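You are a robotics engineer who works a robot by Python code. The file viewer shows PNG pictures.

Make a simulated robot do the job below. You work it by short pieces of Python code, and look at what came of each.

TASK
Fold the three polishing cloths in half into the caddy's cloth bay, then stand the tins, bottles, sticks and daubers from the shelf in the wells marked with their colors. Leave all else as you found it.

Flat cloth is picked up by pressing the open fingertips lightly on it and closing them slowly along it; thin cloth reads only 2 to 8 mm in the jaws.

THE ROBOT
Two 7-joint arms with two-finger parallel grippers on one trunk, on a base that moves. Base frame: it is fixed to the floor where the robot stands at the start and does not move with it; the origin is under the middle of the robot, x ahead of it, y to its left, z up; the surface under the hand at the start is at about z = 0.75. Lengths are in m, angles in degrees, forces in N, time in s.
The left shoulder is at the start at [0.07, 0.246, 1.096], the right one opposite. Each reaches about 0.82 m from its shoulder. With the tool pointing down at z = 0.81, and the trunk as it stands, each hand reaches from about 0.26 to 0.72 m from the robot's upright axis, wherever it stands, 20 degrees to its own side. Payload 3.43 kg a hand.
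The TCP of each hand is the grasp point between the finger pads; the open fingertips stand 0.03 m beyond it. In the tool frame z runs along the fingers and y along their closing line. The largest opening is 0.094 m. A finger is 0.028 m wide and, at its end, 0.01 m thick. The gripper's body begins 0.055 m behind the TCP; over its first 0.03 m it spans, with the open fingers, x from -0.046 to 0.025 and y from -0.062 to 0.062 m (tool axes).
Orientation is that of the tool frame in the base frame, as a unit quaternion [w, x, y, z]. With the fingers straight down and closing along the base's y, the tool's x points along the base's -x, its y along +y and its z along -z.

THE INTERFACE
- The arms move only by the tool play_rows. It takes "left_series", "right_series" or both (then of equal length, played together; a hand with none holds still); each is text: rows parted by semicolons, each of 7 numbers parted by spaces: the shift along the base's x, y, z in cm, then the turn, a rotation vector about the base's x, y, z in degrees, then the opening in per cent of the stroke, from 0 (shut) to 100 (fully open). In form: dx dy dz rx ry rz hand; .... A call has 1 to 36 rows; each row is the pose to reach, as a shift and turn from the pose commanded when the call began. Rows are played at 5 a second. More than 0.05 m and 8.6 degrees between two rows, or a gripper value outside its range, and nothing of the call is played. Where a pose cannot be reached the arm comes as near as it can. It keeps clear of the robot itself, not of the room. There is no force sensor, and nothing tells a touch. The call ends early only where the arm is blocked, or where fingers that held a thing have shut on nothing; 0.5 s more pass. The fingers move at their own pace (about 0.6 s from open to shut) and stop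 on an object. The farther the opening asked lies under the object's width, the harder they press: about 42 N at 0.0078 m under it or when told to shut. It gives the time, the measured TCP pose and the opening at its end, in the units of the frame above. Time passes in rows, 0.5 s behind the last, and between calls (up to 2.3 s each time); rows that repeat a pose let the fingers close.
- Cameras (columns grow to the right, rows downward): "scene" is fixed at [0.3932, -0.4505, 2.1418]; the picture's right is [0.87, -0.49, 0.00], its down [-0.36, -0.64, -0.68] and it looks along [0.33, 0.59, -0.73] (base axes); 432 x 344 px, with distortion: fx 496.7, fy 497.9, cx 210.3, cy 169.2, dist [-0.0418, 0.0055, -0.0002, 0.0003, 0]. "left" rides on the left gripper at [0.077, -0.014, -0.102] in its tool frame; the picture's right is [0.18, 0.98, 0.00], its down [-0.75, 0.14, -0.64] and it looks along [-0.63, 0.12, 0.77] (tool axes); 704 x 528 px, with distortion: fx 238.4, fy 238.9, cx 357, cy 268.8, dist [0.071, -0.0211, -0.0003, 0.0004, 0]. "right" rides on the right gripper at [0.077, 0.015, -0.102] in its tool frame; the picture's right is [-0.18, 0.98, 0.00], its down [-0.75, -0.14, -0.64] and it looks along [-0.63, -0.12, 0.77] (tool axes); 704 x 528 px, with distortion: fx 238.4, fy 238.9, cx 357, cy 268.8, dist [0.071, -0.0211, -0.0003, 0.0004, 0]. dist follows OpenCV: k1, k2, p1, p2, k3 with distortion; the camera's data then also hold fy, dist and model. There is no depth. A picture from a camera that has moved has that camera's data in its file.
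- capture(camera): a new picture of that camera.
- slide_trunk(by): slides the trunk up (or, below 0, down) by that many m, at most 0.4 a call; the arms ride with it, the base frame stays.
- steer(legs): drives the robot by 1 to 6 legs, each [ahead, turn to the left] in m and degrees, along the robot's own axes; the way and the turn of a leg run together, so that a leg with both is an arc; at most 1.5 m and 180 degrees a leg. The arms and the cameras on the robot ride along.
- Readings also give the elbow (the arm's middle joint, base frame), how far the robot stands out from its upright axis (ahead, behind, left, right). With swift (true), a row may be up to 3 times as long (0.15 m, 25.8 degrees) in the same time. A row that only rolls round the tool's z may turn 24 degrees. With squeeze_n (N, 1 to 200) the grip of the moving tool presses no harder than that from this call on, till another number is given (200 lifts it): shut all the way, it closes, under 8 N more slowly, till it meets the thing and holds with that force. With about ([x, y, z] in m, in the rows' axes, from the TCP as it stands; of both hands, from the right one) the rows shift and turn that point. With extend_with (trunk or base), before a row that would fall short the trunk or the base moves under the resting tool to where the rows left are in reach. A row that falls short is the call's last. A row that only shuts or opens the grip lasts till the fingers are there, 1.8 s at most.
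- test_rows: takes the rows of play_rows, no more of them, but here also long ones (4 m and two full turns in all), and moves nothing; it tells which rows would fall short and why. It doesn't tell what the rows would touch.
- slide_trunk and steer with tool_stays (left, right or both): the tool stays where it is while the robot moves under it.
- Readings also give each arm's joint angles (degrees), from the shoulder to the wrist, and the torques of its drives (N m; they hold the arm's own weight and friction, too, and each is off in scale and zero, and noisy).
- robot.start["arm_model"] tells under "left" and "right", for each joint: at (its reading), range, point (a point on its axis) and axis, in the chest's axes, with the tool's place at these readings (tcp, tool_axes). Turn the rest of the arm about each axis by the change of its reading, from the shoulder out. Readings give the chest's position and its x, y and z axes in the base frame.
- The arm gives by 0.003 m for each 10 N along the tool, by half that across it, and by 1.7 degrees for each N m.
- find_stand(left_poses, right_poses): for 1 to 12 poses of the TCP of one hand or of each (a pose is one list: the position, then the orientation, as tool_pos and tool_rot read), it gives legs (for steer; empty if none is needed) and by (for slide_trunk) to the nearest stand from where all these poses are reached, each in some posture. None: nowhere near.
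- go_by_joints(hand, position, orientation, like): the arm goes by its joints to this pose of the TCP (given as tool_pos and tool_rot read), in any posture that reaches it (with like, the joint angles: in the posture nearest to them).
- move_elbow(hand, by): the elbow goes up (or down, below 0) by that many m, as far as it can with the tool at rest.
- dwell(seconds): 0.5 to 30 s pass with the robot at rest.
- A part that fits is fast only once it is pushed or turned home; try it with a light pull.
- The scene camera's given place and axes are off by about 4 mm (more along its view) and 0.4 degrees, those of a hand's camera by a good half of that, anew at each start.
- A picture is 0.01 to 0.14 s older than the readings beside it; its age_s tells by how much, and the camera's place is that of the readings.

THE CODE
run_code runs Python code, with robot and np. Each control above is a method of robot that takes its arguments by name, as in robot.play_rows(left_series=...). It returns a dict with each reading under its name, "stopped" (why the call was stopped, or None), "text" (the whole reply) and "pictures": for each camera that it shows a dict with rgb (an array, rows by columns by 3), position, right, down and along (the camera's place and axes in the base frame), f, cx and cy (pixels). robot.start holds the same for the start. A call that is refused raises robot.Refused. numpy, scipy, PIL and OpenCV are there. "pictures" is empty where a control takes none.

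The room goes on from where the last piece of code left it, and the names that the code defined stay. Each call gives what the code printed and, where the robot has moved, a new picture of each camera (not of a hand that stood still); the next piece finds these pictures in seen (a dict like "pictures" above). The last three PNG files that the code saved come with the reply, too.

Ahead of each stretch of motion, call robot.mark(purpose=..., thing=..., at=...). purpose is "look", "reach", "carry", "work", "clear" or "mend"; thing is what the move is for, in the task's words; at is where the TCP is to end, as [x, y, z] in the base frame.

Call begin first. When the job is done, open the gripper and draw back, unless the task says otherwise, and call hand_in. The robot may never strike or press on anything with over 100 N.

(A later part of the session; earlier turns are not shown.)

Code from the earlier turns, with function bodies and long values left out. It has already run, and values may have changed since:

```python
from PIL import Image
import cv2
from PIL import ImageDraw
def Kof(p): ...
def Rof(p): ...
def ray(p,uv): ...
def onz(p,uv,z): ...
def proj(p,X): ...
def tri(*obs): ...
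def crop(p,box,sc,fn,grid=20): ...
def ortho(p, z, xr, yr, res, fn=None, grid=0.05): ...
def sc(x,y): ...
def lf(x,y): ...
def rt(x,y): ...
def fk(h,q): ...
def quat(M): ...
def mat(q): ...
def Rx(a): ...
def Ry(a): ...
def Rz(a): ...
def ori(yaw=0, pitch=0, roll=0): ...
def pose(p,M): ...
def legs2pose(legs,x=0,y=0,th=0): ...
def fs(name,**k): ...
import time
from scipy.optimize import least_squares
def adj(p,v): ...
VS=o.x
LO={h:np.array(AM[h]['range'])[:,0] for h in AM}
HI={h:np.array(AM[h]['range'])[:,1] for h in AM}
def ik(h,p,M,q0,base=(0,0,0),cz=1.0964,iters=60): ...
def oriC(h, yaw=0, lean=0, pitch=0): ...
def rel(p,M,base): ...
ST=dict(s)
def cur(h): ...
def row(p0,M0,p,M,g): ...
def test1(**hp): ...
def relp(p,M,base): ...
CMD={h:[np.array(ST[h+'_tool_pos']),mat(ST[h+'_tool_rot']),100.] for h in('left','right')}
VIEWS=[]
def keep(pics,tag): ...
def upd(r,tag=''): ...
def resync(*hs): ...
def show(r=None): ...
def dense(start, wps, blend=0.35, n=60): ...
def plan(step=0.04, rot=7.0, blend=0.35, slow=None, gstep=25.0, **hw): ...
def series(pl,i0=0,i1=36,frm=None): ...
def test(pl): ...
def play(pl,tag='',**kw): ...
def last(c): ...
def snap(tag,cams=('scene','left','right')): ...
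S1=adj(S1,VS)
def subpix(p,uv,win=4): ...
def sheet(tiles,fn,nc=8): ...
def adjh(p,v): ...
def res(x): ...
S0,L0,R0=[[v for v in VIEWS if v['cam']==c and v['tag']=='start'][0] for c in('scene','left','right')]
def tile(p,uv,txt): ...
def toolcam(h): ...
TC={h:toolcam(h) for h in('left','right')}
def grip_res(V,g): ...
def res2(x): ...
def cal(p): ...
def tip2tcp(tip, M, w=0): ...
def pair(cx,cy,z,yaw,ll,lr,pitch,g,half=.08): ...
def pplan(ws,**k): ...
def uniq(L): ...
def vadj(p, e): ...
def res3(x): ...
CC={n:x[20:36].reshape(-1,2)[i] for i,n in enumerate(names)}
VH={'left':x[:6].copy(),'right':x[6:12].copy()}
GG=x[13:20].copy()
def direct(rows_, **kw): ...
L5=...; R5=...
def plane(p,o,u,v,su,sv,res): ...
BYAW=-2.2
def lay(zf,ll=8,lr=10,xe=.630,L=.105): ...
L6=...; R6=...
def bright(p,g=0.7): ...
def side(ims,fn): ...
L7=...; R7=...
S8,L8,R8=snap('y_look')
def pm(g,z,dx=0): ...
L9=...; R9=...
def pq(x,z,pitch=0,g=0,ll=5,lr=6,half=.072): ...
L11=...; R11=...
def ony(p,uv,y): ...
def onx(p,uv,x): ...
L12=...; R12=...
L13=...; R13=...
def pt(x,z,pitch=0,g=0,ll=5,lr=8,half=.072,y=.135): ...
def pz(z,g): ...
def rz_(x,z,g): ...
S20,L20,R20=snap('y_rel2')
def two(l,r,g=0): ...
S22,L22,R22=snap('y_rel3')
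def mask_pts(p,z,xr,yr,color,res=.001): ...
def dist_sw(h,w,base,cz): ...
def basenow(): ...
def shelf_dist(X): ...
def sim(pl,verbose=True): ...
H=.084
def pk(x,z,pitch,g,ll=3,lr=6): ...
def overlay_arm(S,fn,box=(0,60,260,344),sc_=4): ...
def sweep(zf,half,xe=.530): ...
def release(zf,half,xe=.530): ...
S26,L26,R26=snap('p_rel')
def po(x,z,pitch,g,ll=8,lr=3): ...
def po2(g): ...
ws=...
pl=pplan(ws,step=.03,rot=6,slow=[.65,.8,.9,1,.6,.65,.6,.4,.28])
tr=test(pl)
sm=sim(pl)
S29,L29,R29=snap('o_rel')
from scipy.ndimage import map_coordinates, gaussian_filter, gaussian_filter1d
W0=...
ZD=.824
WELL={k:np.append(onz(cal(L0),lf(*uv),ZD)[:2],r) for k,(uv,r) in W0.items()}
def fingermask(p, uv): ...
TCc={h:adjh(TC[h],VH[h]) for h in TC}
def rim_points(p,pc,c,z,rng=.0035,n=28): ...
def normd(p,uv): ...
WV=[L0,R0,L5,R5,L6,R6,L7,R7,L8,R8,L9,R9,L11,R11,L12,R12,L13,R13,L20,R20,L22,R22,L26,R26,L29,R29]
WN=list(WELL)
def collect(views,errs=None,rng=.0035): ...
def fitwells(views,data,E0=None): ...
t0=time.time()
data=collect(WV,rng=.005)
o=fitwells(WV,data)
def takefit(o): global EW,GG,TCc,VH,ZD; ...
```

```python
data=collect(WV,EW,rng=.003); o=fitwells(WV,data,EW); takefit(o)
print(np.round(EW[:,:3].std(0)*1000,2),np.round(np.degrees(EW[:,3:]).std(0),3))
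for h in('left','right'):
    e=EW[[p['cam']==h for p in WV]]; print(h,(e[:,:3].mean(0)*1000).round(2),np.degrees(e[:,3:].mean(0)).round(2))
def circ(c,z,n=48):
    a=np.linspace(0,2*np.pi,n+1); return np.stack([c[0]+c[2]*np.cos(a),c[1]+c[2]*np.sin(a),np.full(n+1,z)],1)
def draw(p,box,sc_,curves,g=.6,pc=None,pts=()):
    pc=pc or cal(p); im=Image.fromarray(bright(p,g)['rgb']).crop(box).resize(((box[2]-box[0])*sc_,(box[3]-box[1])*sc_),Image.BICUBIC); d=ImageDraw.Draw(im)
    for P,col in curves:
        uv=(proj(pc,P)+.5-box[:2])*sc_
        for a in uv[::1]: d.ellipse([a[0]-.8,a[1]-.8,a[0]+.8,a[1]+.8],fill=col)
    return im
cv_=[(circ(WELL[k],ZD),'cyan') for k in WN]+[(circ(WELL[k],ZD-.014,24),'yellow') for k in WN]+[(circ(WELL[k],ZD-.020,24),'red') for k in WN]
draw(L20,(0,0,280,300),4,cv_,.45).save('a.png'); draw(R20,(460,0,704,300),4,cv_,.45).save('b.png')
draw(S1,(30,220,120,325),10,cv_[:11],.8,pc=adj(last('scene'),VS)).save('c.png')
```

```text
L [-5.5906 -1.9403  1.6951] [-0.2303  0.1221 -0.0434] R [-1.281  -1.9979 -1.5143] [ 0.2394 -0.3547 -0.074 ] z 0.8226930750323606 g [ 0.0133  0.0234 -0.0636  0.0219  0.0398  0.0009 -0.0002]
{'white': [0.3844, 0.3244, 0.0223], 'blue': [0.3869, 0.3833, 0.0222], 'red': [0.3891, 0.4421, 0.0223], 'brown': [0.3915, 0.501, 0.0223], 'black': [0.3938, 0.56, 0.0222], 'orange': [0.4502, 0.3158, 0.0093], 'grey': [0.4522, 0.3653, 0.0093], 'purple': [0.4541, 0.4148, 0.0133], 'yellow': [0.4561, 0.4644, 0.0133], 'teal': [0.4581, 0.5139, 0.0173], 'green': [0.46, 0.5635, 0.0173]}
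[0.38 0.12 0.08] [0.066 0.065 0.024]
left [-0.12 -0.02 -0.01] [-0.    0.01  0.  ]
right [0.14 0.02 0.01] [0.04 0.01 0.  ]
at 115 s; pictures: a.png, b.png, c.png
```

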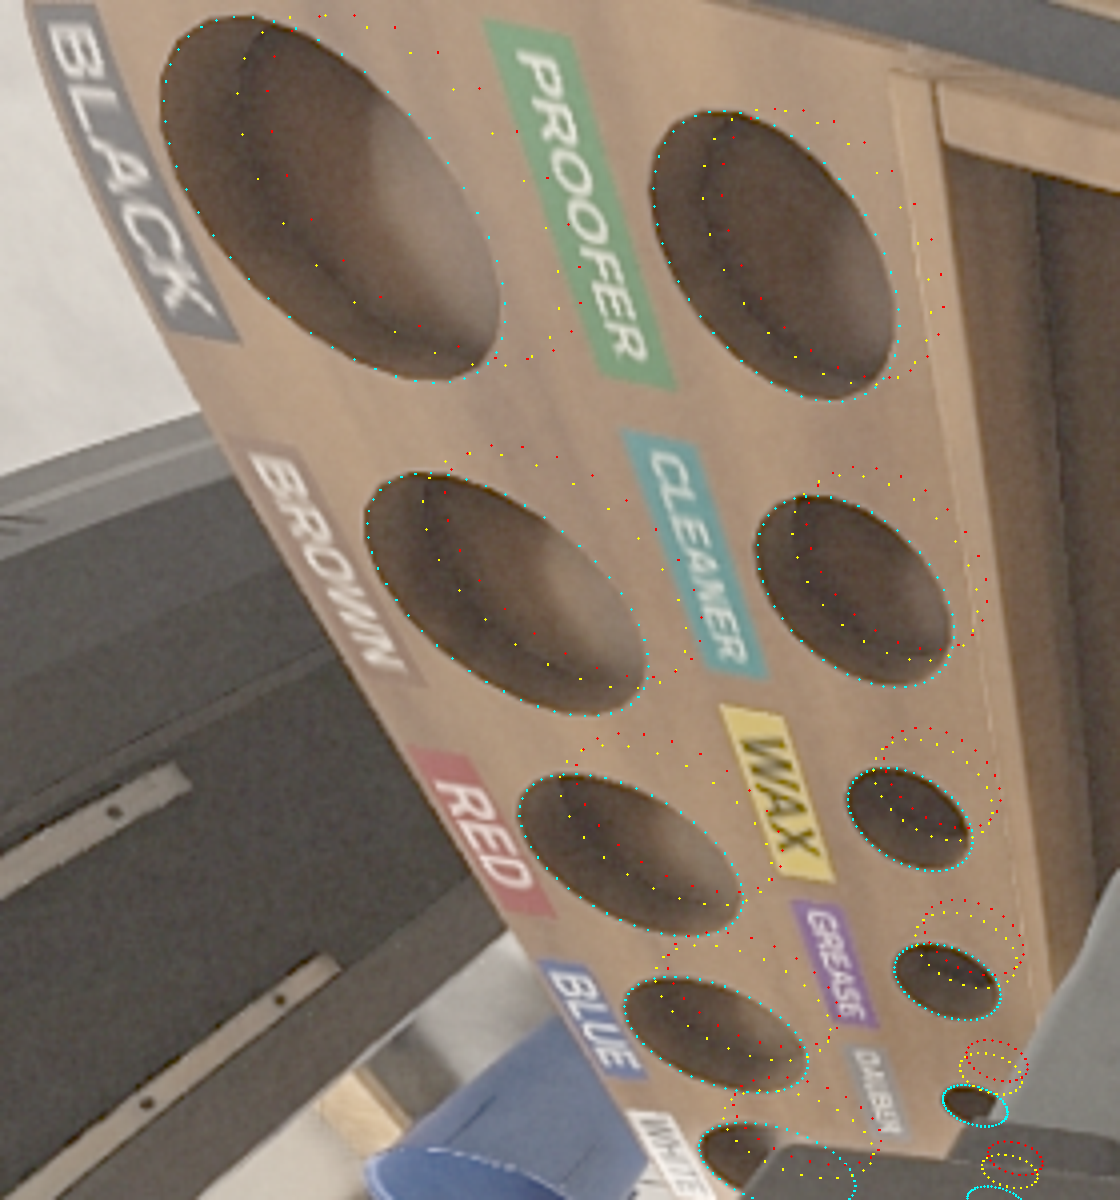

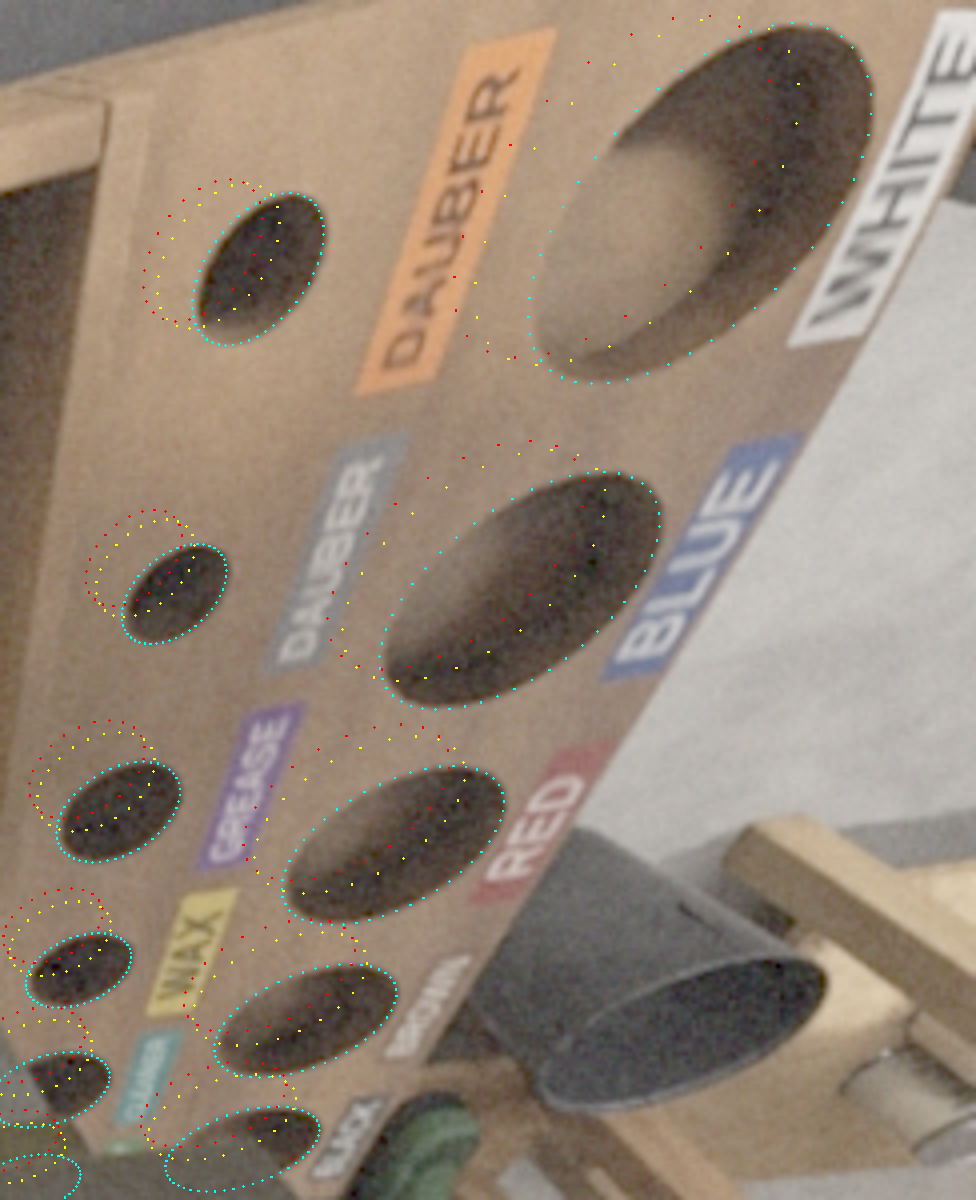

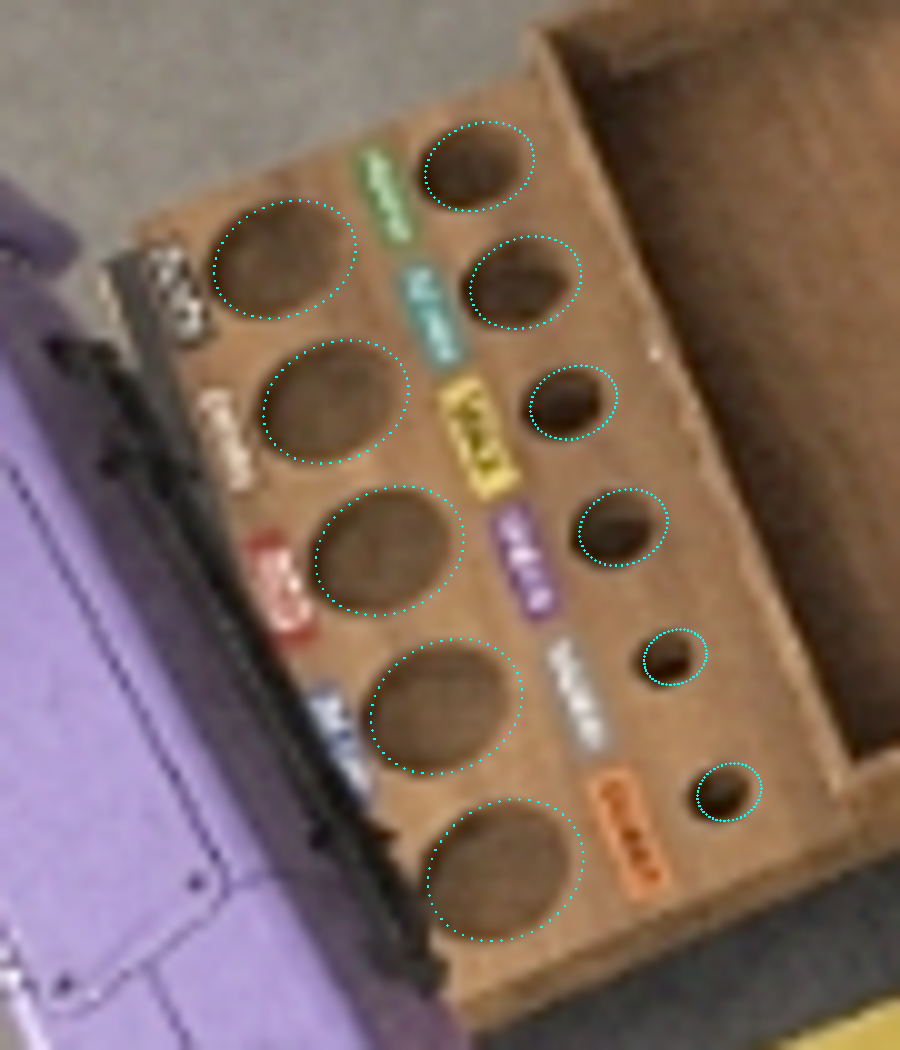

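```python
Ss=[v for v in VIEWS if v['cam']=='scene' and v['tag'] not in('start',)]
SA=dict(Ss[0]); SA['rgb']=np.median(np.array([v['rgb'] for v in Ss]),0).astype(np.uint8)
pc=adj(S1,np.zeros(6)); pc=adj(last('scene'),VS); U=[];I=[]
S1r=[v for v in VIEWS if v['cam']=='scene' and v['tag']=='ready'][0]
wc={'black':(28,26),'brown':(33.2,40.2),'red':(38.6,55.2),'blue':(44.4,70.7),'white':(50.4,87.2),'green':(47.6,16.7),'teal':(52.1,28.5),'yellow':(56.9,40.3),'purple':(61.9,52.9),'grey':(67.0,65.9),'orange':(72.4,79.4)}
pts=[(np.append(WELL[k][:2],ZD),np.array(uv)+[29.5,219.5]) for k,uv in wc.items()]
for n_,X in(('onl',CC['onl']),('ofr',CC['ofr']),('yfl',CC['yfl'])):
    X=np.append(X,.80); pts.append((X,subpix(S1r,proj(pc,X)[0],3)))
pts.append((np.array([.6447,.2808,.846]),np.array(sc(499,829))))
sh=[((cal(L0),(85,291.3)),sc(805,897)),((cal(R0),rt(832,1018)),sc(641,503)),((cal(L0),(115,377.5)),sc(939,738))]
def res(v):
    q=adj(S0,v); return np.concatenate([(proj(q,X)[0]-uv)/0.4 for X,uv in pts]+[[tri(a,(q,b))[1][0]/.001 for a,b in sh]]+[v[:3]/np.array([.004,.005,.006]),v[3:]/np.radians(.4)])
o_=least_squares(res,VS,x_scale=1e-3); VS=o_.x; print(VS[:3],np.degrees(VS[3:]),o_.fun.round(1))
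Sc=cal(SA)
print('corner',tri((Sc,sc(805,897)),(cal(L0),(85,291.3))),tri((Sc,sc(803,911)),(cal(L0),(96.5,282))))
print('yellow top',tri((Sc,sc(641,503)),(cal(R0),rt(832,1018))),'purple top',tri((Sc,sc(939,738)),(cal(L0),(115,377.5))))
print('brown top',tri((Sc,sc(619,484)),(cal(R0),(645,321.5))),'yellow foot',tri((Sc,sc(641,555)),(cal(R0),(597,309.5))))
crop(SA,(165,90,255,200),10,'a.png',5); crop(SA,(222,178,332,288),10,'b.png',5)
```

```text
[-0.0012 -0.0003  0.0013] [-0.1159  0.3338  0.3677] [ 0.3  0.1 -0.   0.2 -0.3 -0.1 -0.8  0.1 -1.2 -0.2  0.   0.4  0.2 -0.1  0.   0.4 -0.2  0.2 -0.1  0.1 -0.2  0.1  1.2 -0.3 -1.1  0.2  1.4  0.   0.8 -1.1  1.2
  2.5  2.  -0.3 -0.1  0.2 -0.3  0.8  0.9]
corner (array([ 0.7606, -0.0453,  1.1316]), [0.0012, 0.0012]) (array([ 0.7608, -0.0456,  1.1103]), [0.001, 0.001])
yellow top (array([0.8241, 0.3112, 1.1922]), [0.0025, 0.0025]) purple top (array([ 0.8972, -0.0123,  1.1972]), [0.002, 0.002])
brown top (array([0.835 , 0.3707, 1.1556]), [0.0027, 0.0027]) yellow foot (array([0.8204, 0.3058, 1.1315]), [0.0017, 0.0017])
at 115 s; pictures: a.png, b.png
```

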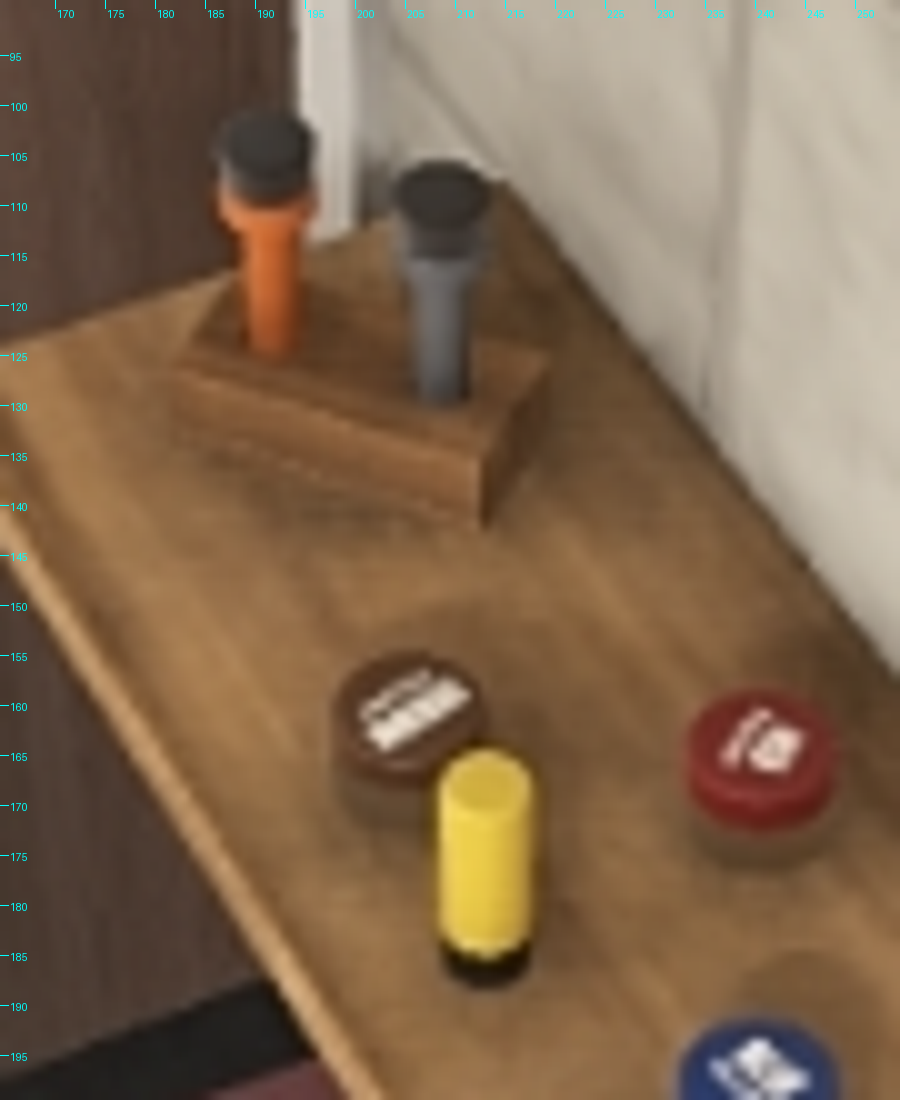

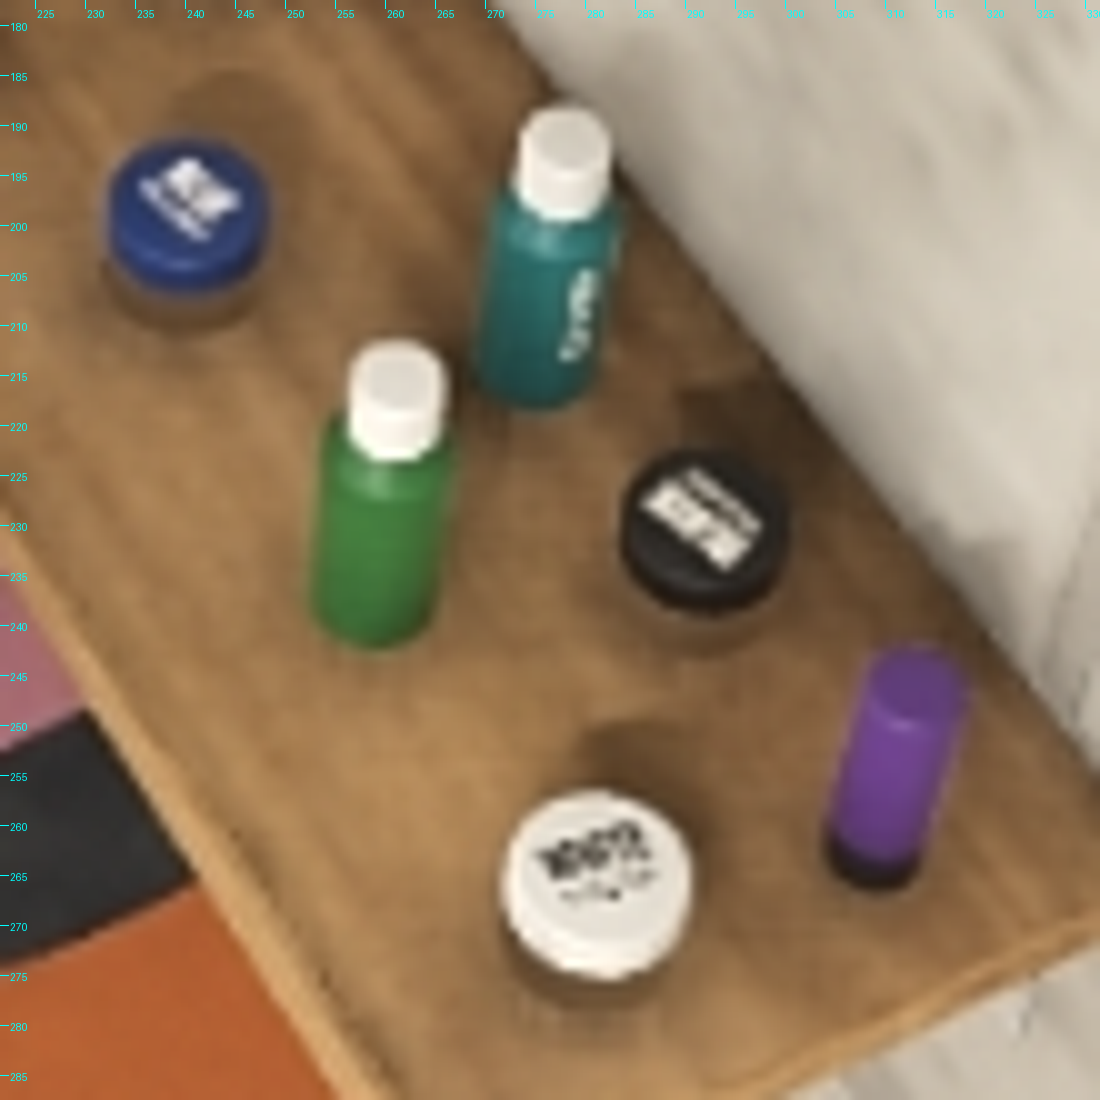

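```python
ZS=1.126
FT={'yellow':((212.8,184.3),(212.8,167.7)),'blue':((239,204.3),(240,197.5)),'teal':((274.7,213.2),(277.8,191.5)),'green':((258.5,236.7),(261,215.2)),'black':((290.7,236),(292,229)),
'white':((280,271.5),(281.2,264.3)),'purple':((308.8,262),(313,245.8)),'brown':((205.5,166.5),(205.4,160.3)),'red':((240,169.7),(240.4,163.8))}
ITEM={}
for k,(f,t) in FT.items():
    F=onz(Sc,f,ZS); zs=np.linspace(ZS,ZS+.15,301); e=[np.linalg.norm(proj(Sc,[F[0],F[1],z])[0]-t) for z in zs]
    ITEM[k]=[F[0],F[1],zs[np.argmin(e)]-ZS]; print(k,F,round(ITEM[k][2],4),round(min(e),2))
F=onz(Sc,(212.8,142),ZS); zs=np.linspace(ZS,ZS+.15,301); e=[np.linalg.norm(proj(Sc,[F[0],F[1],z])[0]-(212.6,135)) for z in zs]; zh=zs[np.argmin(e)]; print('block top',zh,[onz(Sc,u,zh) for u in((212.6,135),(181.5,125.3),(219.7,125.3))])
for k,(f,t) in{'orange':((191.6,123),(191,104)),'grey':((208.5,128),(208.7,109))}.items():
    F=onz(Sc,f,zh); e=[np.linalg.norm(proj(Sc,[F[0],F[1],z])[0]-t) for z in zs]; ITEM[k]=[F[0],F[1],zs[np.argmin(e)]-ZS]; print(k,F,ITEM[k][2])
print([onz(Sc,u,ZS) for u in((215,107.7),(338,265),(157,127))])
print(ST['trunk travel left (down, up)'])
```

```text
yellow [0.8218 0.3137 1.126 ] 0.066 0.01
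blue [0.8476 0.2203 1.126 ] 0.028 0.58
teal [0.9124 0.1504 1.126 ] 0.0865 0.16
green [0.8365 0.1096 1.126 ] 0.0875 0.06
black [0.9071 0.0722 1.126 ] 0.0295 0.11
white [0.827  0.0022 1.126 ] 0.0315 0.18
purple [ 0.9012 -0.0102  1.126 ] 0.0685 0.13
brown [0.8361 0.3807 1.126 ] 0.025 0.02
red [0.9137 0.3232 1.126 ] 0.024 0.06
block top 1.154 [array([0.9012, 0.456 , 1.154 ]), array([0.8417, 0.5369, 1.154 ]), array([0.9396, 0.4817, 1.154 ])]
orange [0.8723 0.5312 1.154 ] 0.10050000000000003
grey [0.9053 0.4877 1.154 ] 0.10050000000000003
[array([0.9828, 0.5858, 1.126 ]), array([ 0.9565, -0.051 ,  1.126 ]), array([0.7867, 0.5945, 1.126 ])]
[-0.776, 0.064]
at 115 s; pictures: none, as the robot has not moved
```

```python
def emu(p,M,base,cz):
    b,c=basenow(); B=Rz(base[2]); pr=B.T@(np.array(p)-[base[0],base[1],cz]); B2=Rz(b[2])
    return B2@pr+[b[0],b[1],c],B2@B.T@M
def feas(h,p,M,base,cz):
    p2,M2=emu(p,M,base,cz); p0,M0=cur(h)
    t=robot.test_rows(**{h+'_series':row(p0,M0,p2,M2,50)})['text']
    if 'every' in t: return 'Y'
    if 'posture' in t: return 'p'
    return '-'
def tipT(tip,M): return np.array(tip,float)-M[:,2]*.03
t0=time.time()
for base in[(.21,.2985,0),(.17,.2985,0)]:
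    print('base',base)
    for h,sg in(('left',-1),('right',1)):
        for k in('white','blue','red','brown','black'):
            out=[]
            for az in(60,90,120):
                for th in(10,25):
                    M=ori(sg*az,th); out.append(feas(h,tipT([*WELL[k][:2],.83],M),M,base,1.256))
            print(h,k,out)
print(time.time()-t0)
M=ori(90,10); p2,M2=emu(tipT([*WELL['blue'][:2],.83],M),M,(.21,.2985,0),1.256); print(robot.test_rows(right_series=row(*cur('right'),p2,M2,50))['text'])
```

```text
base (0.21, 0.2985, 0)
left white ['p', 'p', 'p', 'p', 'Y', 'Y']
left blue ['p', '-', 'p', 'p', 'p', 'Y']
left red ['-', '-', '-', '-', 'p', 'Y']
left brown ['-', '-', '-', 'p', '-', 'Y']
left black ['-', 'p', '-', 'Y', 'p', 'Y']
right white ['Y', 'Y', 'Y', 'Y', 'Y', 'Y']
right blue ['Y', 'Y', 'Y', 'Y', 'Y', 'Y']
right red ['Y', 'Y', 'Y', 'Y', 'Y', 'Y']
right brown ['Y', 'Y', 'Y', 'Y', 'Y', 'Y']
right black ['p', '-', 'p', 'Y', 'p', 'Y']
base (0.17, 0.2985, 0)
left white ['Y', 'p', 'Y', 'Y', 'Y', 'Y']
left blue ['p', 'p', 'Y', 'Y', 'Y', 'Y']
left red ['p', '-', 'Y', 'Y', 'Y', 'Y']
left brown ['-', 'p', 'Y', 'Y', 'Y', 'Y']
left black ['p', 'p', 'Y', 'Y', 'Y', 'Y']
right white ['Y', 'Y', 'Y', 'Y', 'Y', 'Y']
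right blue ['Y', 'Y', 'Y', 'Y', 'Y', 'Y']
right red ['Y', 'Y', 'Y', 'Y', 'Y', 'Y']
right brown ['Y', 'Y', 'Y', 'Y', 'Y', 'Y']
right black ['p', 'Y', 'p', 'Y', 'p', 'Y']
9.460138082504272
every row is in reach
at 115 s; pictures: scene
```

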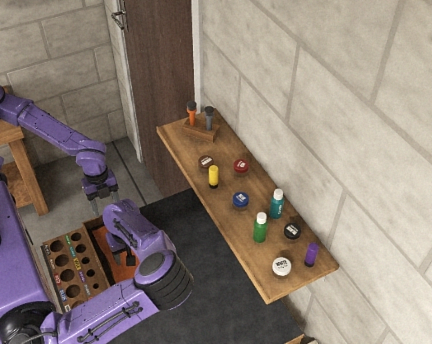

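```python
RAD={'white':.020,'blue':.020,'red':.020,'brown':.020,'black':.020,'yellow':.011,'purple':.011,'teal':.015,'green':.015,'orange':.012,'grey':.012}
TINS=('white','blue','red','brown','black')
for k in TINS: ITEM[k][2]=.028
STATE={k:'shelf' for k in ITEM}
def cyls(k,where):
    x_,y_,h_=ITEM[k]; z0=ZS
    if where=='well': x_,y_=WELL[k][:2]; z0=ZD-.014
    if k in('teal','green'): return [(x_,y_,z0,z0+h_-.018,.015),(x_,y_,z0,z0+h_,.0105)]
    return [(x_,y_,z0,z0+h_,RAD[k])]
def boxpts(lo,hi,st=.007):
    g=[np.linspace(a,b,max(2,int(np.ceil((b-a)/st))+1)) for a,b in zip(lo,hi)]; P=np.stack(np.meshgrid(*g),-1).reshape(-1,3)
    return P[((P==lo)|(P==hi)).any(1)]
BODY=np.vstack([boxpts(np.array([-.046,-.062,-.085]),np.array([.025,.062,-.055])),boxpts(np.array([-.046,-.066,-.135]),np.array([.035,.066,-.085]),.012)])
sp_=np.random.default_rng(0).normal(size=(150,3)); sp_/=np.linalg.norm(sp_,axis=1)[:,None]
def grippts(h,g):
    w=.094*g/200; F=np.vstack([boxpts(np.array([-.014,w,.012]),np.array([.014,w+.011,.03])),boxpts(np.array([-.014,w,-.036]),np.array([.014,w+.018,.012])),boxpts(np.array([-.018,w,-.055]),np.array([.018,w+.022,-.036]))])
    return np.vstack([F,F*[1,-1,1],BODY,sp_*.022+[.088,-.015 if h=='left' else .015,-.113],sp_*.05+[0,0,-.19]])
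def d_cyl(P,c):
    dr=np.hypot(P[:,0]-c[0],P[:,1]-c[1])-c[4]; dz=np.maximum(c[2]-P[:,2],P[:,2]-c[3])
    return (np.hypot(np.maximum(dr,0),np.maximum(dz,0))+np.minimum(np.maximum(dr,dz),0)).min()
def d_box(P,o,yaw,lo,hi):
    u=(P-o)@Rz(yaw); q=np.maximum(np.array(lo)-u,u-np.array(hi)); return (np.linalg.norm(np.maximum(q,0),axis=1)+np.minimum(q.max(1),0)).min()
def obst(P,skip=(),state=None):
    state=state or STATE; D={}
    for k,w in state.items():
        if k not in skip and w in('shelf','well'): D[k]=min(d_cyl(P,c) for c in cyls(k,w))
    o=np.array([.759,-.046,0])
    D['shelf']=d_box(P,o,-2.2,[0,0,1.11],[.2,.645,ZS]); D['lip']=d_box(P,o,-2.2,[0,0,1.11],[.007,.645,1.133]); D['wall']=d_box(P,o,-2.2,[.198,-1,0],[1,2,3])
    if 'block' not in skip: D['block']=d_box(P,np.array([.9012,.456,0]),36.3,[0,0,ZS],[.046,.1,1.154])
    o=np.array([.4807,.2865,0])
    if 'deck' not in skip: D['deck']=d_box(P,o,-2.27,[-.13,0,.7],[0,.302,ZD])
    D['bay']=d_box(P,o,-2.27,[0,0,.7],[.165,.302,.847])
    return D
def clear(h,p,M,g,skip=(),state=None,n=3):
    D=obst(np.array(p)+grippts(h,g)@M.T,skip,state); return [(k,round(float(v)*1000)) for k,v in sorted(D.items(),key=lambda t:t[1])[:n]]
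B0=basenow()[0]
def best_ik(h,p,M,base=B0,cz=1.258,n=10):
    rng=np.random.default_rng(1); best=None; q0=np.array(ST[h+'_joint angles'])
    for i in range(n):
        q,e,P=ik(h,p,M,q0+(rng.normal(size=7)*25 if i else 0),base,cz)
        m=np.minimum(q-LO[h],HI[h]-q).min()
        if e<5e-4 and(best is None or m>best[1]+3): best=(q.round().tolist(),round(m))
    return best
for th in(8,12,16,20):
    for az in(0,15,30):
        M=ori(az,th); p=tipT([*ITEM['black'][:2],ZS+.018],M); print('pick black',th,az,clear('right',p,M,56,('black','white')),best_ik('right',p,M,n=2))
for th in(12,16,20):
    for az in(70,90,110):
        M=ori(az,th); p=tipT([*WELL['black'][:2],ZD+.005],M); print('place black',th,az,best_ik('right',p,M,n=5))
```

```text
pick black 8 0 [('shelf', 16), ('wall', 18), ('teal', 19)] ([114.0, 15.0, 49.0, 42.0, -23.0, -95.0, 46.0], 38)
pick black 8 15 [('wall', 4), ('green', 16), ('shelf', 16)] ([113.0, 16.0, 52.0, 41.0, -24.0, -96.0, 31.0], 39)
pick black 8 30 [('wall', -7), ('green', 11), ('shelf', 16)] ([111.0, 17.0, 56.0, 39.0, -24.0, -99.0, 16.0], 37)
pick black 12 0 [('shelf', 15), ('teal', 19), ('green', 20)] ([118.0, 19.0, 49.0, 51.0, -29.0, -87.0, 47.0], 42)
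pick black 12 15 [('wall', 10), ('green', 10), ('shelf', 15)] ([116.0, 21.0, 53.0, 50.0, -30.0, -89.0, 31.0], 44)
pick black 12 30 [('wall', -2), ('green', 8), ('shelf', 15)] ([113.0, 22.0, 57.0, 48.0, -29.0, -91.0, 15.0], 45)
pick black 16 0 [('green', 14), ('shelf', 14), ('teal', 19)] ([120.0, 22.0, 49.0, 58.0, -35.0, -81.0, 48.0], 45)
pick black 16 15 [('green', 5), ('shelf', 14), ('wall', 16)] ([118.0, 25.0, 53.0, 58.0, -35.0, -82.0, 32.0], 48)
pick black 16 30 [('wall', 4), ('green', 5), ('shelf', 14)] ([115.0, 26.0, 58.0, 55.0, -33.0, -85.0, 15.0], 49)
pick black 20 0 [('green', 8), ('shelf', 13), ('teal', 19)] ([122.0, 25.0, 49.0, 65.0, -42.0, -75.0, 50.0], 48)
pick black 20 15 [('green', 2), ('shelf', 13), ('teal', 20)] ([119.0, 29.0, 54.0, 64.0, -41.0, -75.0, 32.0], 51)
pick black 20 30 [('green', 2), ('wall', 10), ('purple', 12)] ([116.0, 30.0, 58.0, 61.0, -37.0, -79.0, 15.0], 53)
place black 12 70 ([32.0, -21.0, 85.0, 79.0, -120.0, -102.0, 61.0], 2)
place black 12 90 ([41.0, -21.0, 81.0, 78.0, -111.0, -95.0, 41.0], 2)
place black 12 110 ([39.0, -21.0, 84.0, 76.0, -107.0, -96.0, 18.0], 2)
place black 16 70 ([47.0, -21.0, 74.0, 82.0, -114.0, -89.0, 68.0], 2)
place black 16 90 ([54.0, -21.0, 72.0, 82.0, -106.0, -80.0, 45.0], 2)
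place black 16 110 ([55.0, -21.0, 73.0, 79.0, -99.0, -78.0, 19.0], 2)
place black 20 70 ([54.0, -21.0, 69.0, 86.0, -115.0, -81.0, 72.0], 2)
place black 20 90 ([62.0, -21.0, 67.0, 85.0, -107.0, -69.0, 48.0], 2)
place black 20 110 ([64.0, -21.0, 67.0, 82.0, -96.0, -64.0, 19.0], 2)
at 115 s; pictures: none, as the robot has not moved
```

```python
def segdist(a0,a1,b0,b1):
    A=a0+(a1-a0)*np.linspace(0,1,12)[:,None]; B=b0+(b1-b0)*np.linspace(0,1,12)[:,None]; return np.linalg.norm(A[:,None]-B[None],axis=2).min()
HELD={'left':None,'right':None}
def check(pl,skip=(),tail=0):
    b,cz=basenow(); n=len(list(pl.values())[0]); arms={}; out={}
    for h in('left','right'):
        q=np.array(ST[h+'_joint angles']); L=pl.get(h,[tuple(CMD[h])]*n); A=[]; worst={}; em=0; lim=99; dq=0
        for i,(p,M,g) in enumerate(L):
            q1,e,P=ik(h,p,M,q,b,cz); dq=max(dq,np.abs(q1-q).max()); q=q1; em=max(em,e); A.append((P[1],P[3],P[5],np.array(p),np.array(p)+M@[.09,0,-.11]))
            if h not in pl: continue
            Q=np.array(p)+grippts(h,g)@M.T
            D=obst(Q,skip); seg=P[3]+(P[5]-P[3])*np.linspace(0,1,12)[:,None]
            for k,v in obst(seg,skip).items(): D['arm-'+k]=v-.055
            if HELD[h] is not None and i<n-tail:
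                for k,v in obst(np.array(p)+HELD[h]['pts']@M.T,skip).items(): D['held-'+k]=v
            for k,v in D.items():
                if k not in worst or v<worst[k][0]: worst[k]=(v,i)
        arms[h]=A
        if h in pl: out[h]=([(k,round(float(v[0])*1000),v[1]) for k,v in sorted(worst.items(),key=lambda t:t[1][0])[:4]],'ikerr',round(float(em),4),'dq',round(float(dq)),q.round().tolist())
    dm=[min(segdist(a[i],a[j],b_[k],b_[l]) for i,j in((0,1),(1,2),(2,3),(2,4)) for k,l in((0,1),(1,2),(2,3),(2,4))) for a,b_ in zip(arms['left'],arms['right'])]
    out['arms']=(round(float(min(dm)),3),int(np.argmin(dm)))
    for k,v in out.items(): print(' ',k,v)
    return out
robot.mark(purpose='reach',thing='brown tin and white tin',at=[0.72,0.43,1.27])
r=upd(robot.slide_trunk(by=0.06)); resync(); show()
for h in CMD: CMD[h][0]=CMD[h][0]-[0,0,.0006]
pl=plan(left=[([.64,.50,1.16],ori(-55,15),60),([.715,.43,1.265],ori(-18,22),60)],right=[([.63,.17,1.16],ori(45,10),60),([.715,.005,1.265],ori(0,15),60)],step=.042,rot=7.5)
tr=test(pl); print(tr); _=check(pl)
```

```text
t 116.2 stopped None base [0.2091, 0.2995, -0.0] chest [0.2117, 0.2985, 1.2553]
left [0.5713 0.5358 1.0176] err mm [0. 0. 0.] deg [0. 0. 0.] w 0.0568 q [129.5, 74.1, 38.8, 135.2, 71.4, 78.9, 120.2] tq [8.13, -5.87, 7.15, 0.57, 0.26, 0.02, 0.0]
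right [0.5631 0.3376 1.0181] err mm [0. 0. 0.] deg [0. 0. 0.] w 0.0568 q [114.1, 11.5, 62.7, 114.3, -58.1, -64.7, 23.2] tq [13.64, 3.24, 8.0, -2.39, 0.02, -0.06, -0.12]
(14, 'every row is in reach')
  left ([('lip', 81, 8), ('shelf', 84, 8), ('yellow', 120, 13), ('brown', 125, 13)], 'ikerr', 0.0002, 'dq', 45, [85.0, 38.0, 127.0, 107.0, 24.0, 140.0, 170.0])
  right ([('lip', 78, 8), ('shelf', 81, 8), ('white', 105, 11), ('green', 112, 12)], 'ikerr', 0.0, 'dq', 6, [156.0, 52.0, 40.0, 104.0, -34.0, -95.0, 64.0])
  arms (0.206, 0)
at 116 s; pictures: scene, right, left
```

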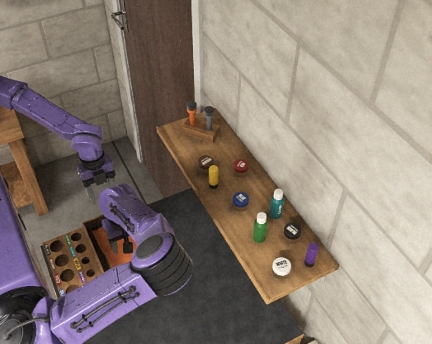

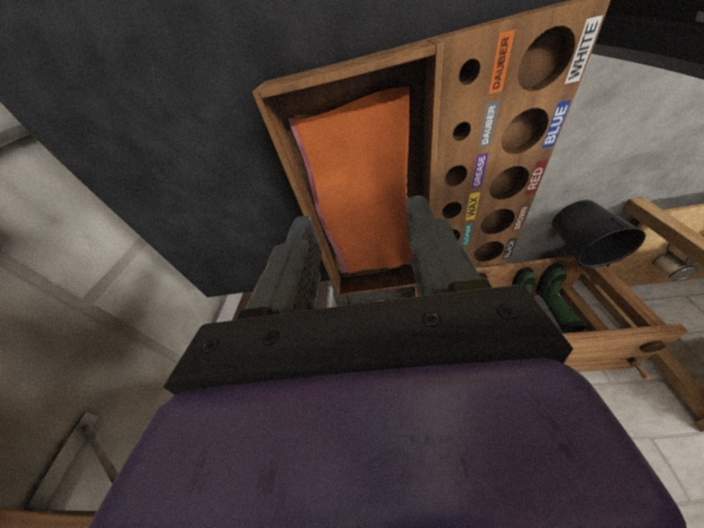

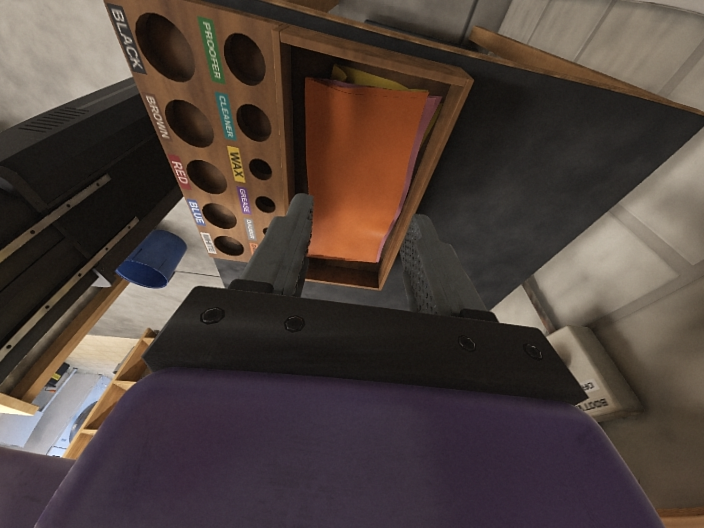

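```python
for az in(-30,-40,-50):
    Mg=ori(az,20); pg=tipT([*ITEM['brown'][:2],ZS+.018],Mg)
    pl=plan(left=[([.64,.50,1.16],ori(-70,14),60),([.725,.46,1.265],ori(az-8,20),60),(pg+[0,0,.06],Mg,58),(pg,Mg,56)],step=.042,rot=7.5)
    print(az,test(pl)); _=check(pl,('brown',))
for k,az,th,dz,g in(('red',-30,24,.018,56),('red',-38,24,.018,56),('yellow',-45,20,.04,40),('orange',-50,18,.06,45),('grey',-45,20,.06,45)):
    Mg=ori(az,th); pg=tipT([*ITEM[k][:2],ZS+dz],Mg); print(k,az,clear('left',pg,Mg,g,(k,'brown')+(('orange',) if k=='grey' else())),best_ik('left',pg,Mg,n=1))
Mg=ori(20,24); pg=tipT([*ITEM['red'][:2],ZS+.018],Mg); print('red by right',clear('right',pg,Mg,56,('red','blue')),best_ik('right',pg,Mg,n=3))
for k,z in(('brown',.829),('red',.829),('yellow',.85),('grey',.87)):
  for th in(16,20,24):
    print(k,th,[best_ik('left',tipT([*WELL[k][:2],z],ori(az,th)),ori(az,th),n=2) for az in(-100,-120,-135)])
```

```text
-30 (14, 'every row is in reach')
  left ([('shelf', 13, 13), ('yellow', 14, 12), ('lip', 25, 13), ('grey', 54, 13)], 'ikerr', 0.0002, 'dq', 14, [137.0, 12.0, 35.0, 81.0, 129.0, 57.0, 170.0])
  arms (0.192, 2)
-40 (13, 'every row is in reach')
  left ([('shelf', 13, 12), ('yellow', 19, 11), ('lip', 21, 12), ('grey', 52, 12)], 'ikerr', 0.0001, 'dq', 8, [120.0, 26.0, 63.0, 80.0, 96.0, 74.0, 165.0])
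  arms (0.191, 2)
-50 (13, 'every row is in reach')
  left ([('shelf', 13, 12), ('lip', 18, 12), ('yellow', 22, 11), ('grey', 48, 12)], 'ikerr', 0.0001, 'dq', 9, [119.0, 26.0, 63.0, 77.0, 99.0, 75.0, 152.0])
  arms (0.191, 2)
red -30 [('shelf', 12), ('yellow', 21), ('wall', 22)] ([111.0, 8.0, 64.0, 52.0, 96.0, 74.0, 169.0], 3)
red -38 [('shelf', 12), ('wall', 15), ('yellow', 18)] ([110.0, 8.0, 65.0, 50.0, 99.0, 75.0, 158.0], 14)
yellow -45 [('lip', 31), ('shelf', 35), ('red', 45)] ([120.0, 18.0, 66.0, 76.0, 97.0, 77.0, 164.0], 8)
orange -50 [('block', 28), ('grey', 33), ('wall', 49)] ([121.0, 34.0, 58.0, 63.0, 101.0, 89.0, 125.0], 47)
grey -45 [('wall', 20), ('block', 27), ('shelf', 55)] ([117.0, 25.0, 60.0, 53.0, 103.0, 87.0, 131.0], 41)
red by right [('shelf', 12), ('wall', 27), ('brown', 28)] ([111.0, -4.0, 61.0, 41.0, -41.0, -76.0, 43.0], 19)
brown 16 [None, None, ([100.0, 65.0, 23.0, 141.0, 43.0, 51.0, 112.0], 3)]
brown 20 [None, ([102.0, 74.0, 20.0, 141.0, 46.0, 46.0, 117.0], 3), ([101.0, 67.0, 23.0, 139.0, 53.0, 48.0, 103.0], 5)]
brown 24 [([107.0, 90.0, 12.0, 142.0, 43.0, 44.0, 125.0], 2), ([104.0, 76.0, 18.0, 139.0, 56.0, 44.0, 108.0], 5), ([101.0, 68.0, 23.0, 137.0, 62.0, 47.0, 95.0], 7)]
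red 16 [None, None, ([92.0, 48.0, 33.0, 140.0, 40.0, 50.0, 132.0], 4)]
red 20 [None, ([91.0, 56.0, 32.0, 141.0, 38.0, 45.0, 142.0], 3), ([93.0, 50.0, 32.0, 139.0, 48.0, 46.0, 124.0], 5)]
red 24 [None, ([91.0, 59.0, 31.0, 139.0, 46.0, 40.0, 135.0], 5), ([93.0, 52.0, 32.0, 137.0, 57.0, 43.0, 116.0], 7)]
yellow 16 [([100.0, 62.0, 32.0, 140.0, 43.0, 48.0, 152.0], 4), ([101.0, 58.0, 33.0, 137.0, 55.0, 49.0, 127.0], 7), ([102.0, 53.0, 34.0, 135.0, 62.0, 51.0, 110.0], 9)]
yellow 20 [([100.0, 66.0, 31.0, 139.0, 48.0, 44.0, 146.0], 5), ([101.0, 60.0, 33.0, 136.0, 62.0, 46.0, 119.0], 8), ([102.0, 55.0, 34.0, 133.0, 69.0, 49.0, 102.0], 11)]
yellow 24 [([100.0, 70.0, 30.0, 138.0, 55.0, 40.0, 139.0], 6), ([101.0, 63.0, 32.0, 134.0, 70.0, 44.0, 111.0], 10), ([101.0, 57.0, 35.0, 131.0, 77.0, 48.0, 94.0], 13)]
grey 16 [([89.0, 42.0, 51.0, 139.0, 40.0, 58.0, 170.0], 2), ([97.0, 35.0, 46.0, 135.0, 56.0, 50.0, 149.0], 9), ([98.0, 32.0, 46.0, 133.0, 64.0, 51.0, 129.0], 11)]
grey 20 [([90.0, 44.0, 48.0, 139.0, 41.0, 51.0, 170.0], 2), ([96.0, 39.0, 45.0, 135.0, 60.0, 46.0, 144.0], 9), ([97.0, 35.0, 46.0, 131.0, 70.0, 48.0, 123.0], 13)]
grey 24 [([92.0, 46.0, 45.0, 139.0, 43.0, 44.0, 170.0], 2), ([95.0, 42.0, 45.0, 134.0, 65.0, 43.0, 138.0], 10), ([96.0, 38.0, 46.0, 130.0, 76.0, 46.0, 116.0], 14)]
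at 116 s; pictures: scene
```

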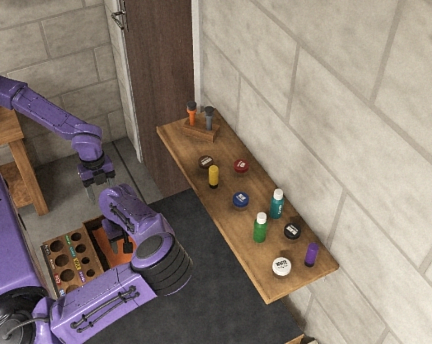

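```python
pl=plan(left=[([.645,.49,1.16],ori(-72,14),52),([.735,.405,1.27],ori(-50,20),45)],right=[([.63,.17,1.16],ori(45,10),60),([.72,.005,1.265],ori(0,15),60)],step=.042,rot=7.5)
tr=test(pl); print(tr); _=check(pl)
if 'every' in tr[1]:
    robot.mark(purpose='reach',thing='white tin and yellow wax stick',at=[0.72,0.005,1.265])
    play(pl); S30,L30,R30=snap('shelf_look')
```

```text
(14, 'every row is in reach')
  left ([('lip', 74, 8), ('shelf', 78, 8), ('brown', 99, 11), ('yellow', 107, 13)], 'ikerr', 0.0002, 'dq', 4, [135.0, 38.0, 66.0, 96.0, 99.0, 86.0, 157.0])
  right ([('lip', 76, 8), ('shelf', 80, 8), ('white', 101, 11), ('green', 108, 12)], 'ikerr', 0.0, 'dq', 6, [156.0, 52.0, 41.0, 103.0, -34.0, -95.0, 63.0])
  arms (0.205, 0)
t 119.6 stopped None base [0.2091, 0.2995, -0.0] chest [0.2117, 0.2983, 1.2561]
left [0.7347 0.4045 1.2713] err mm [-0.3 -0.5  1.3] deg [-0.1  0.1 -0. ] w 0.0433 q [134.6, 37.7, 65.7, 95.9, 98.9, 85.8, 156.5] tq [12.46, -1.11, 7.44, -3.66, 0.15, -0.28, -0.05]
right [0.7202 0.0046 1.2662] err mm [ 0.2 -0.4  1.2] deg [-0.  -0.1  0.1] w 0.0568 q [155.9, 51.5, 40.3, 102.6, -34.1, -94.4, 63.2] tq [12.4, -4.66, 7.74, -4.93, -0.23, 0.06, -0.05]
at 120 s; pictures: scene, right, left
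```

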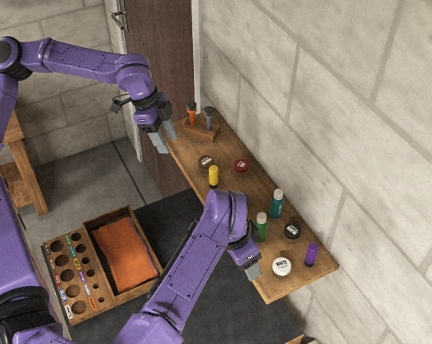

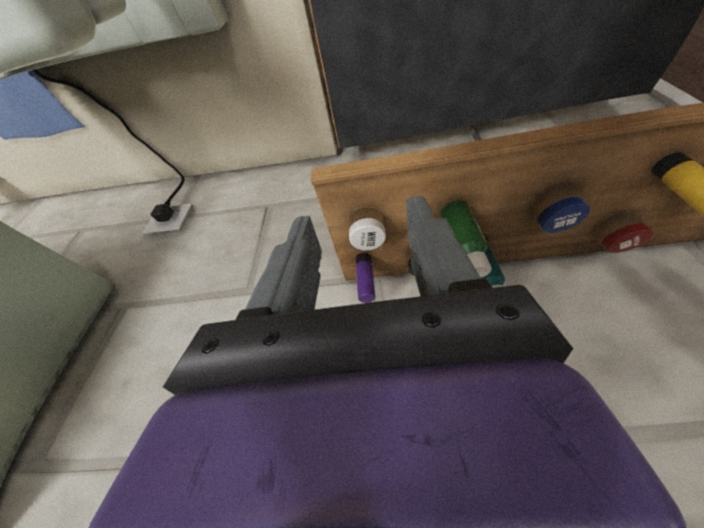

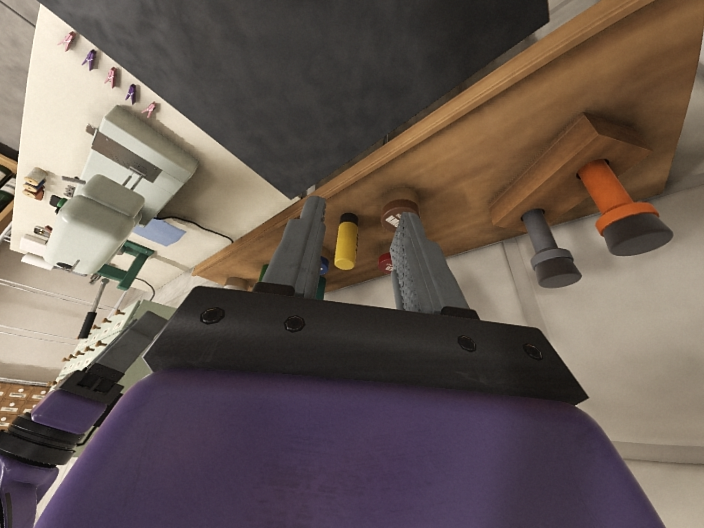

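```python
def item_curves(k,xy=None,z0=None):
    x_,y_,h_=ITEM[k]; z0=ZS if z0 is None else z0
    if xy is not None: x_,y_=xy
    if k in TINS: L=[(.019,0),(.020,h_)]
    elif k in('teal','green'): L=[(.015,0),(.0105,h_)]
    elif k in('orange','grey'): L=[(.007,.028),(.012,h_)]
    else: L=[(RAD[k],0),(RAD[k],h_)]
    return [(circ((x_,y_,r_),z0+z,36),c) for (r_,z),c in zip(L,('cyan','red'))]
allc=sum([item_curves(k) for k in ITEM],[])
draw(R30,(300,150,520,320),6,allc,.8).save('a.png'); draw(R30,(500,110,704,290),6,allc,.8).save('b.png'); draw(L30,(310,100,704,310),4,allc,.8).save('c.png')
```

```text
at 120 s; pictures: a.png, b.png, c.png
```

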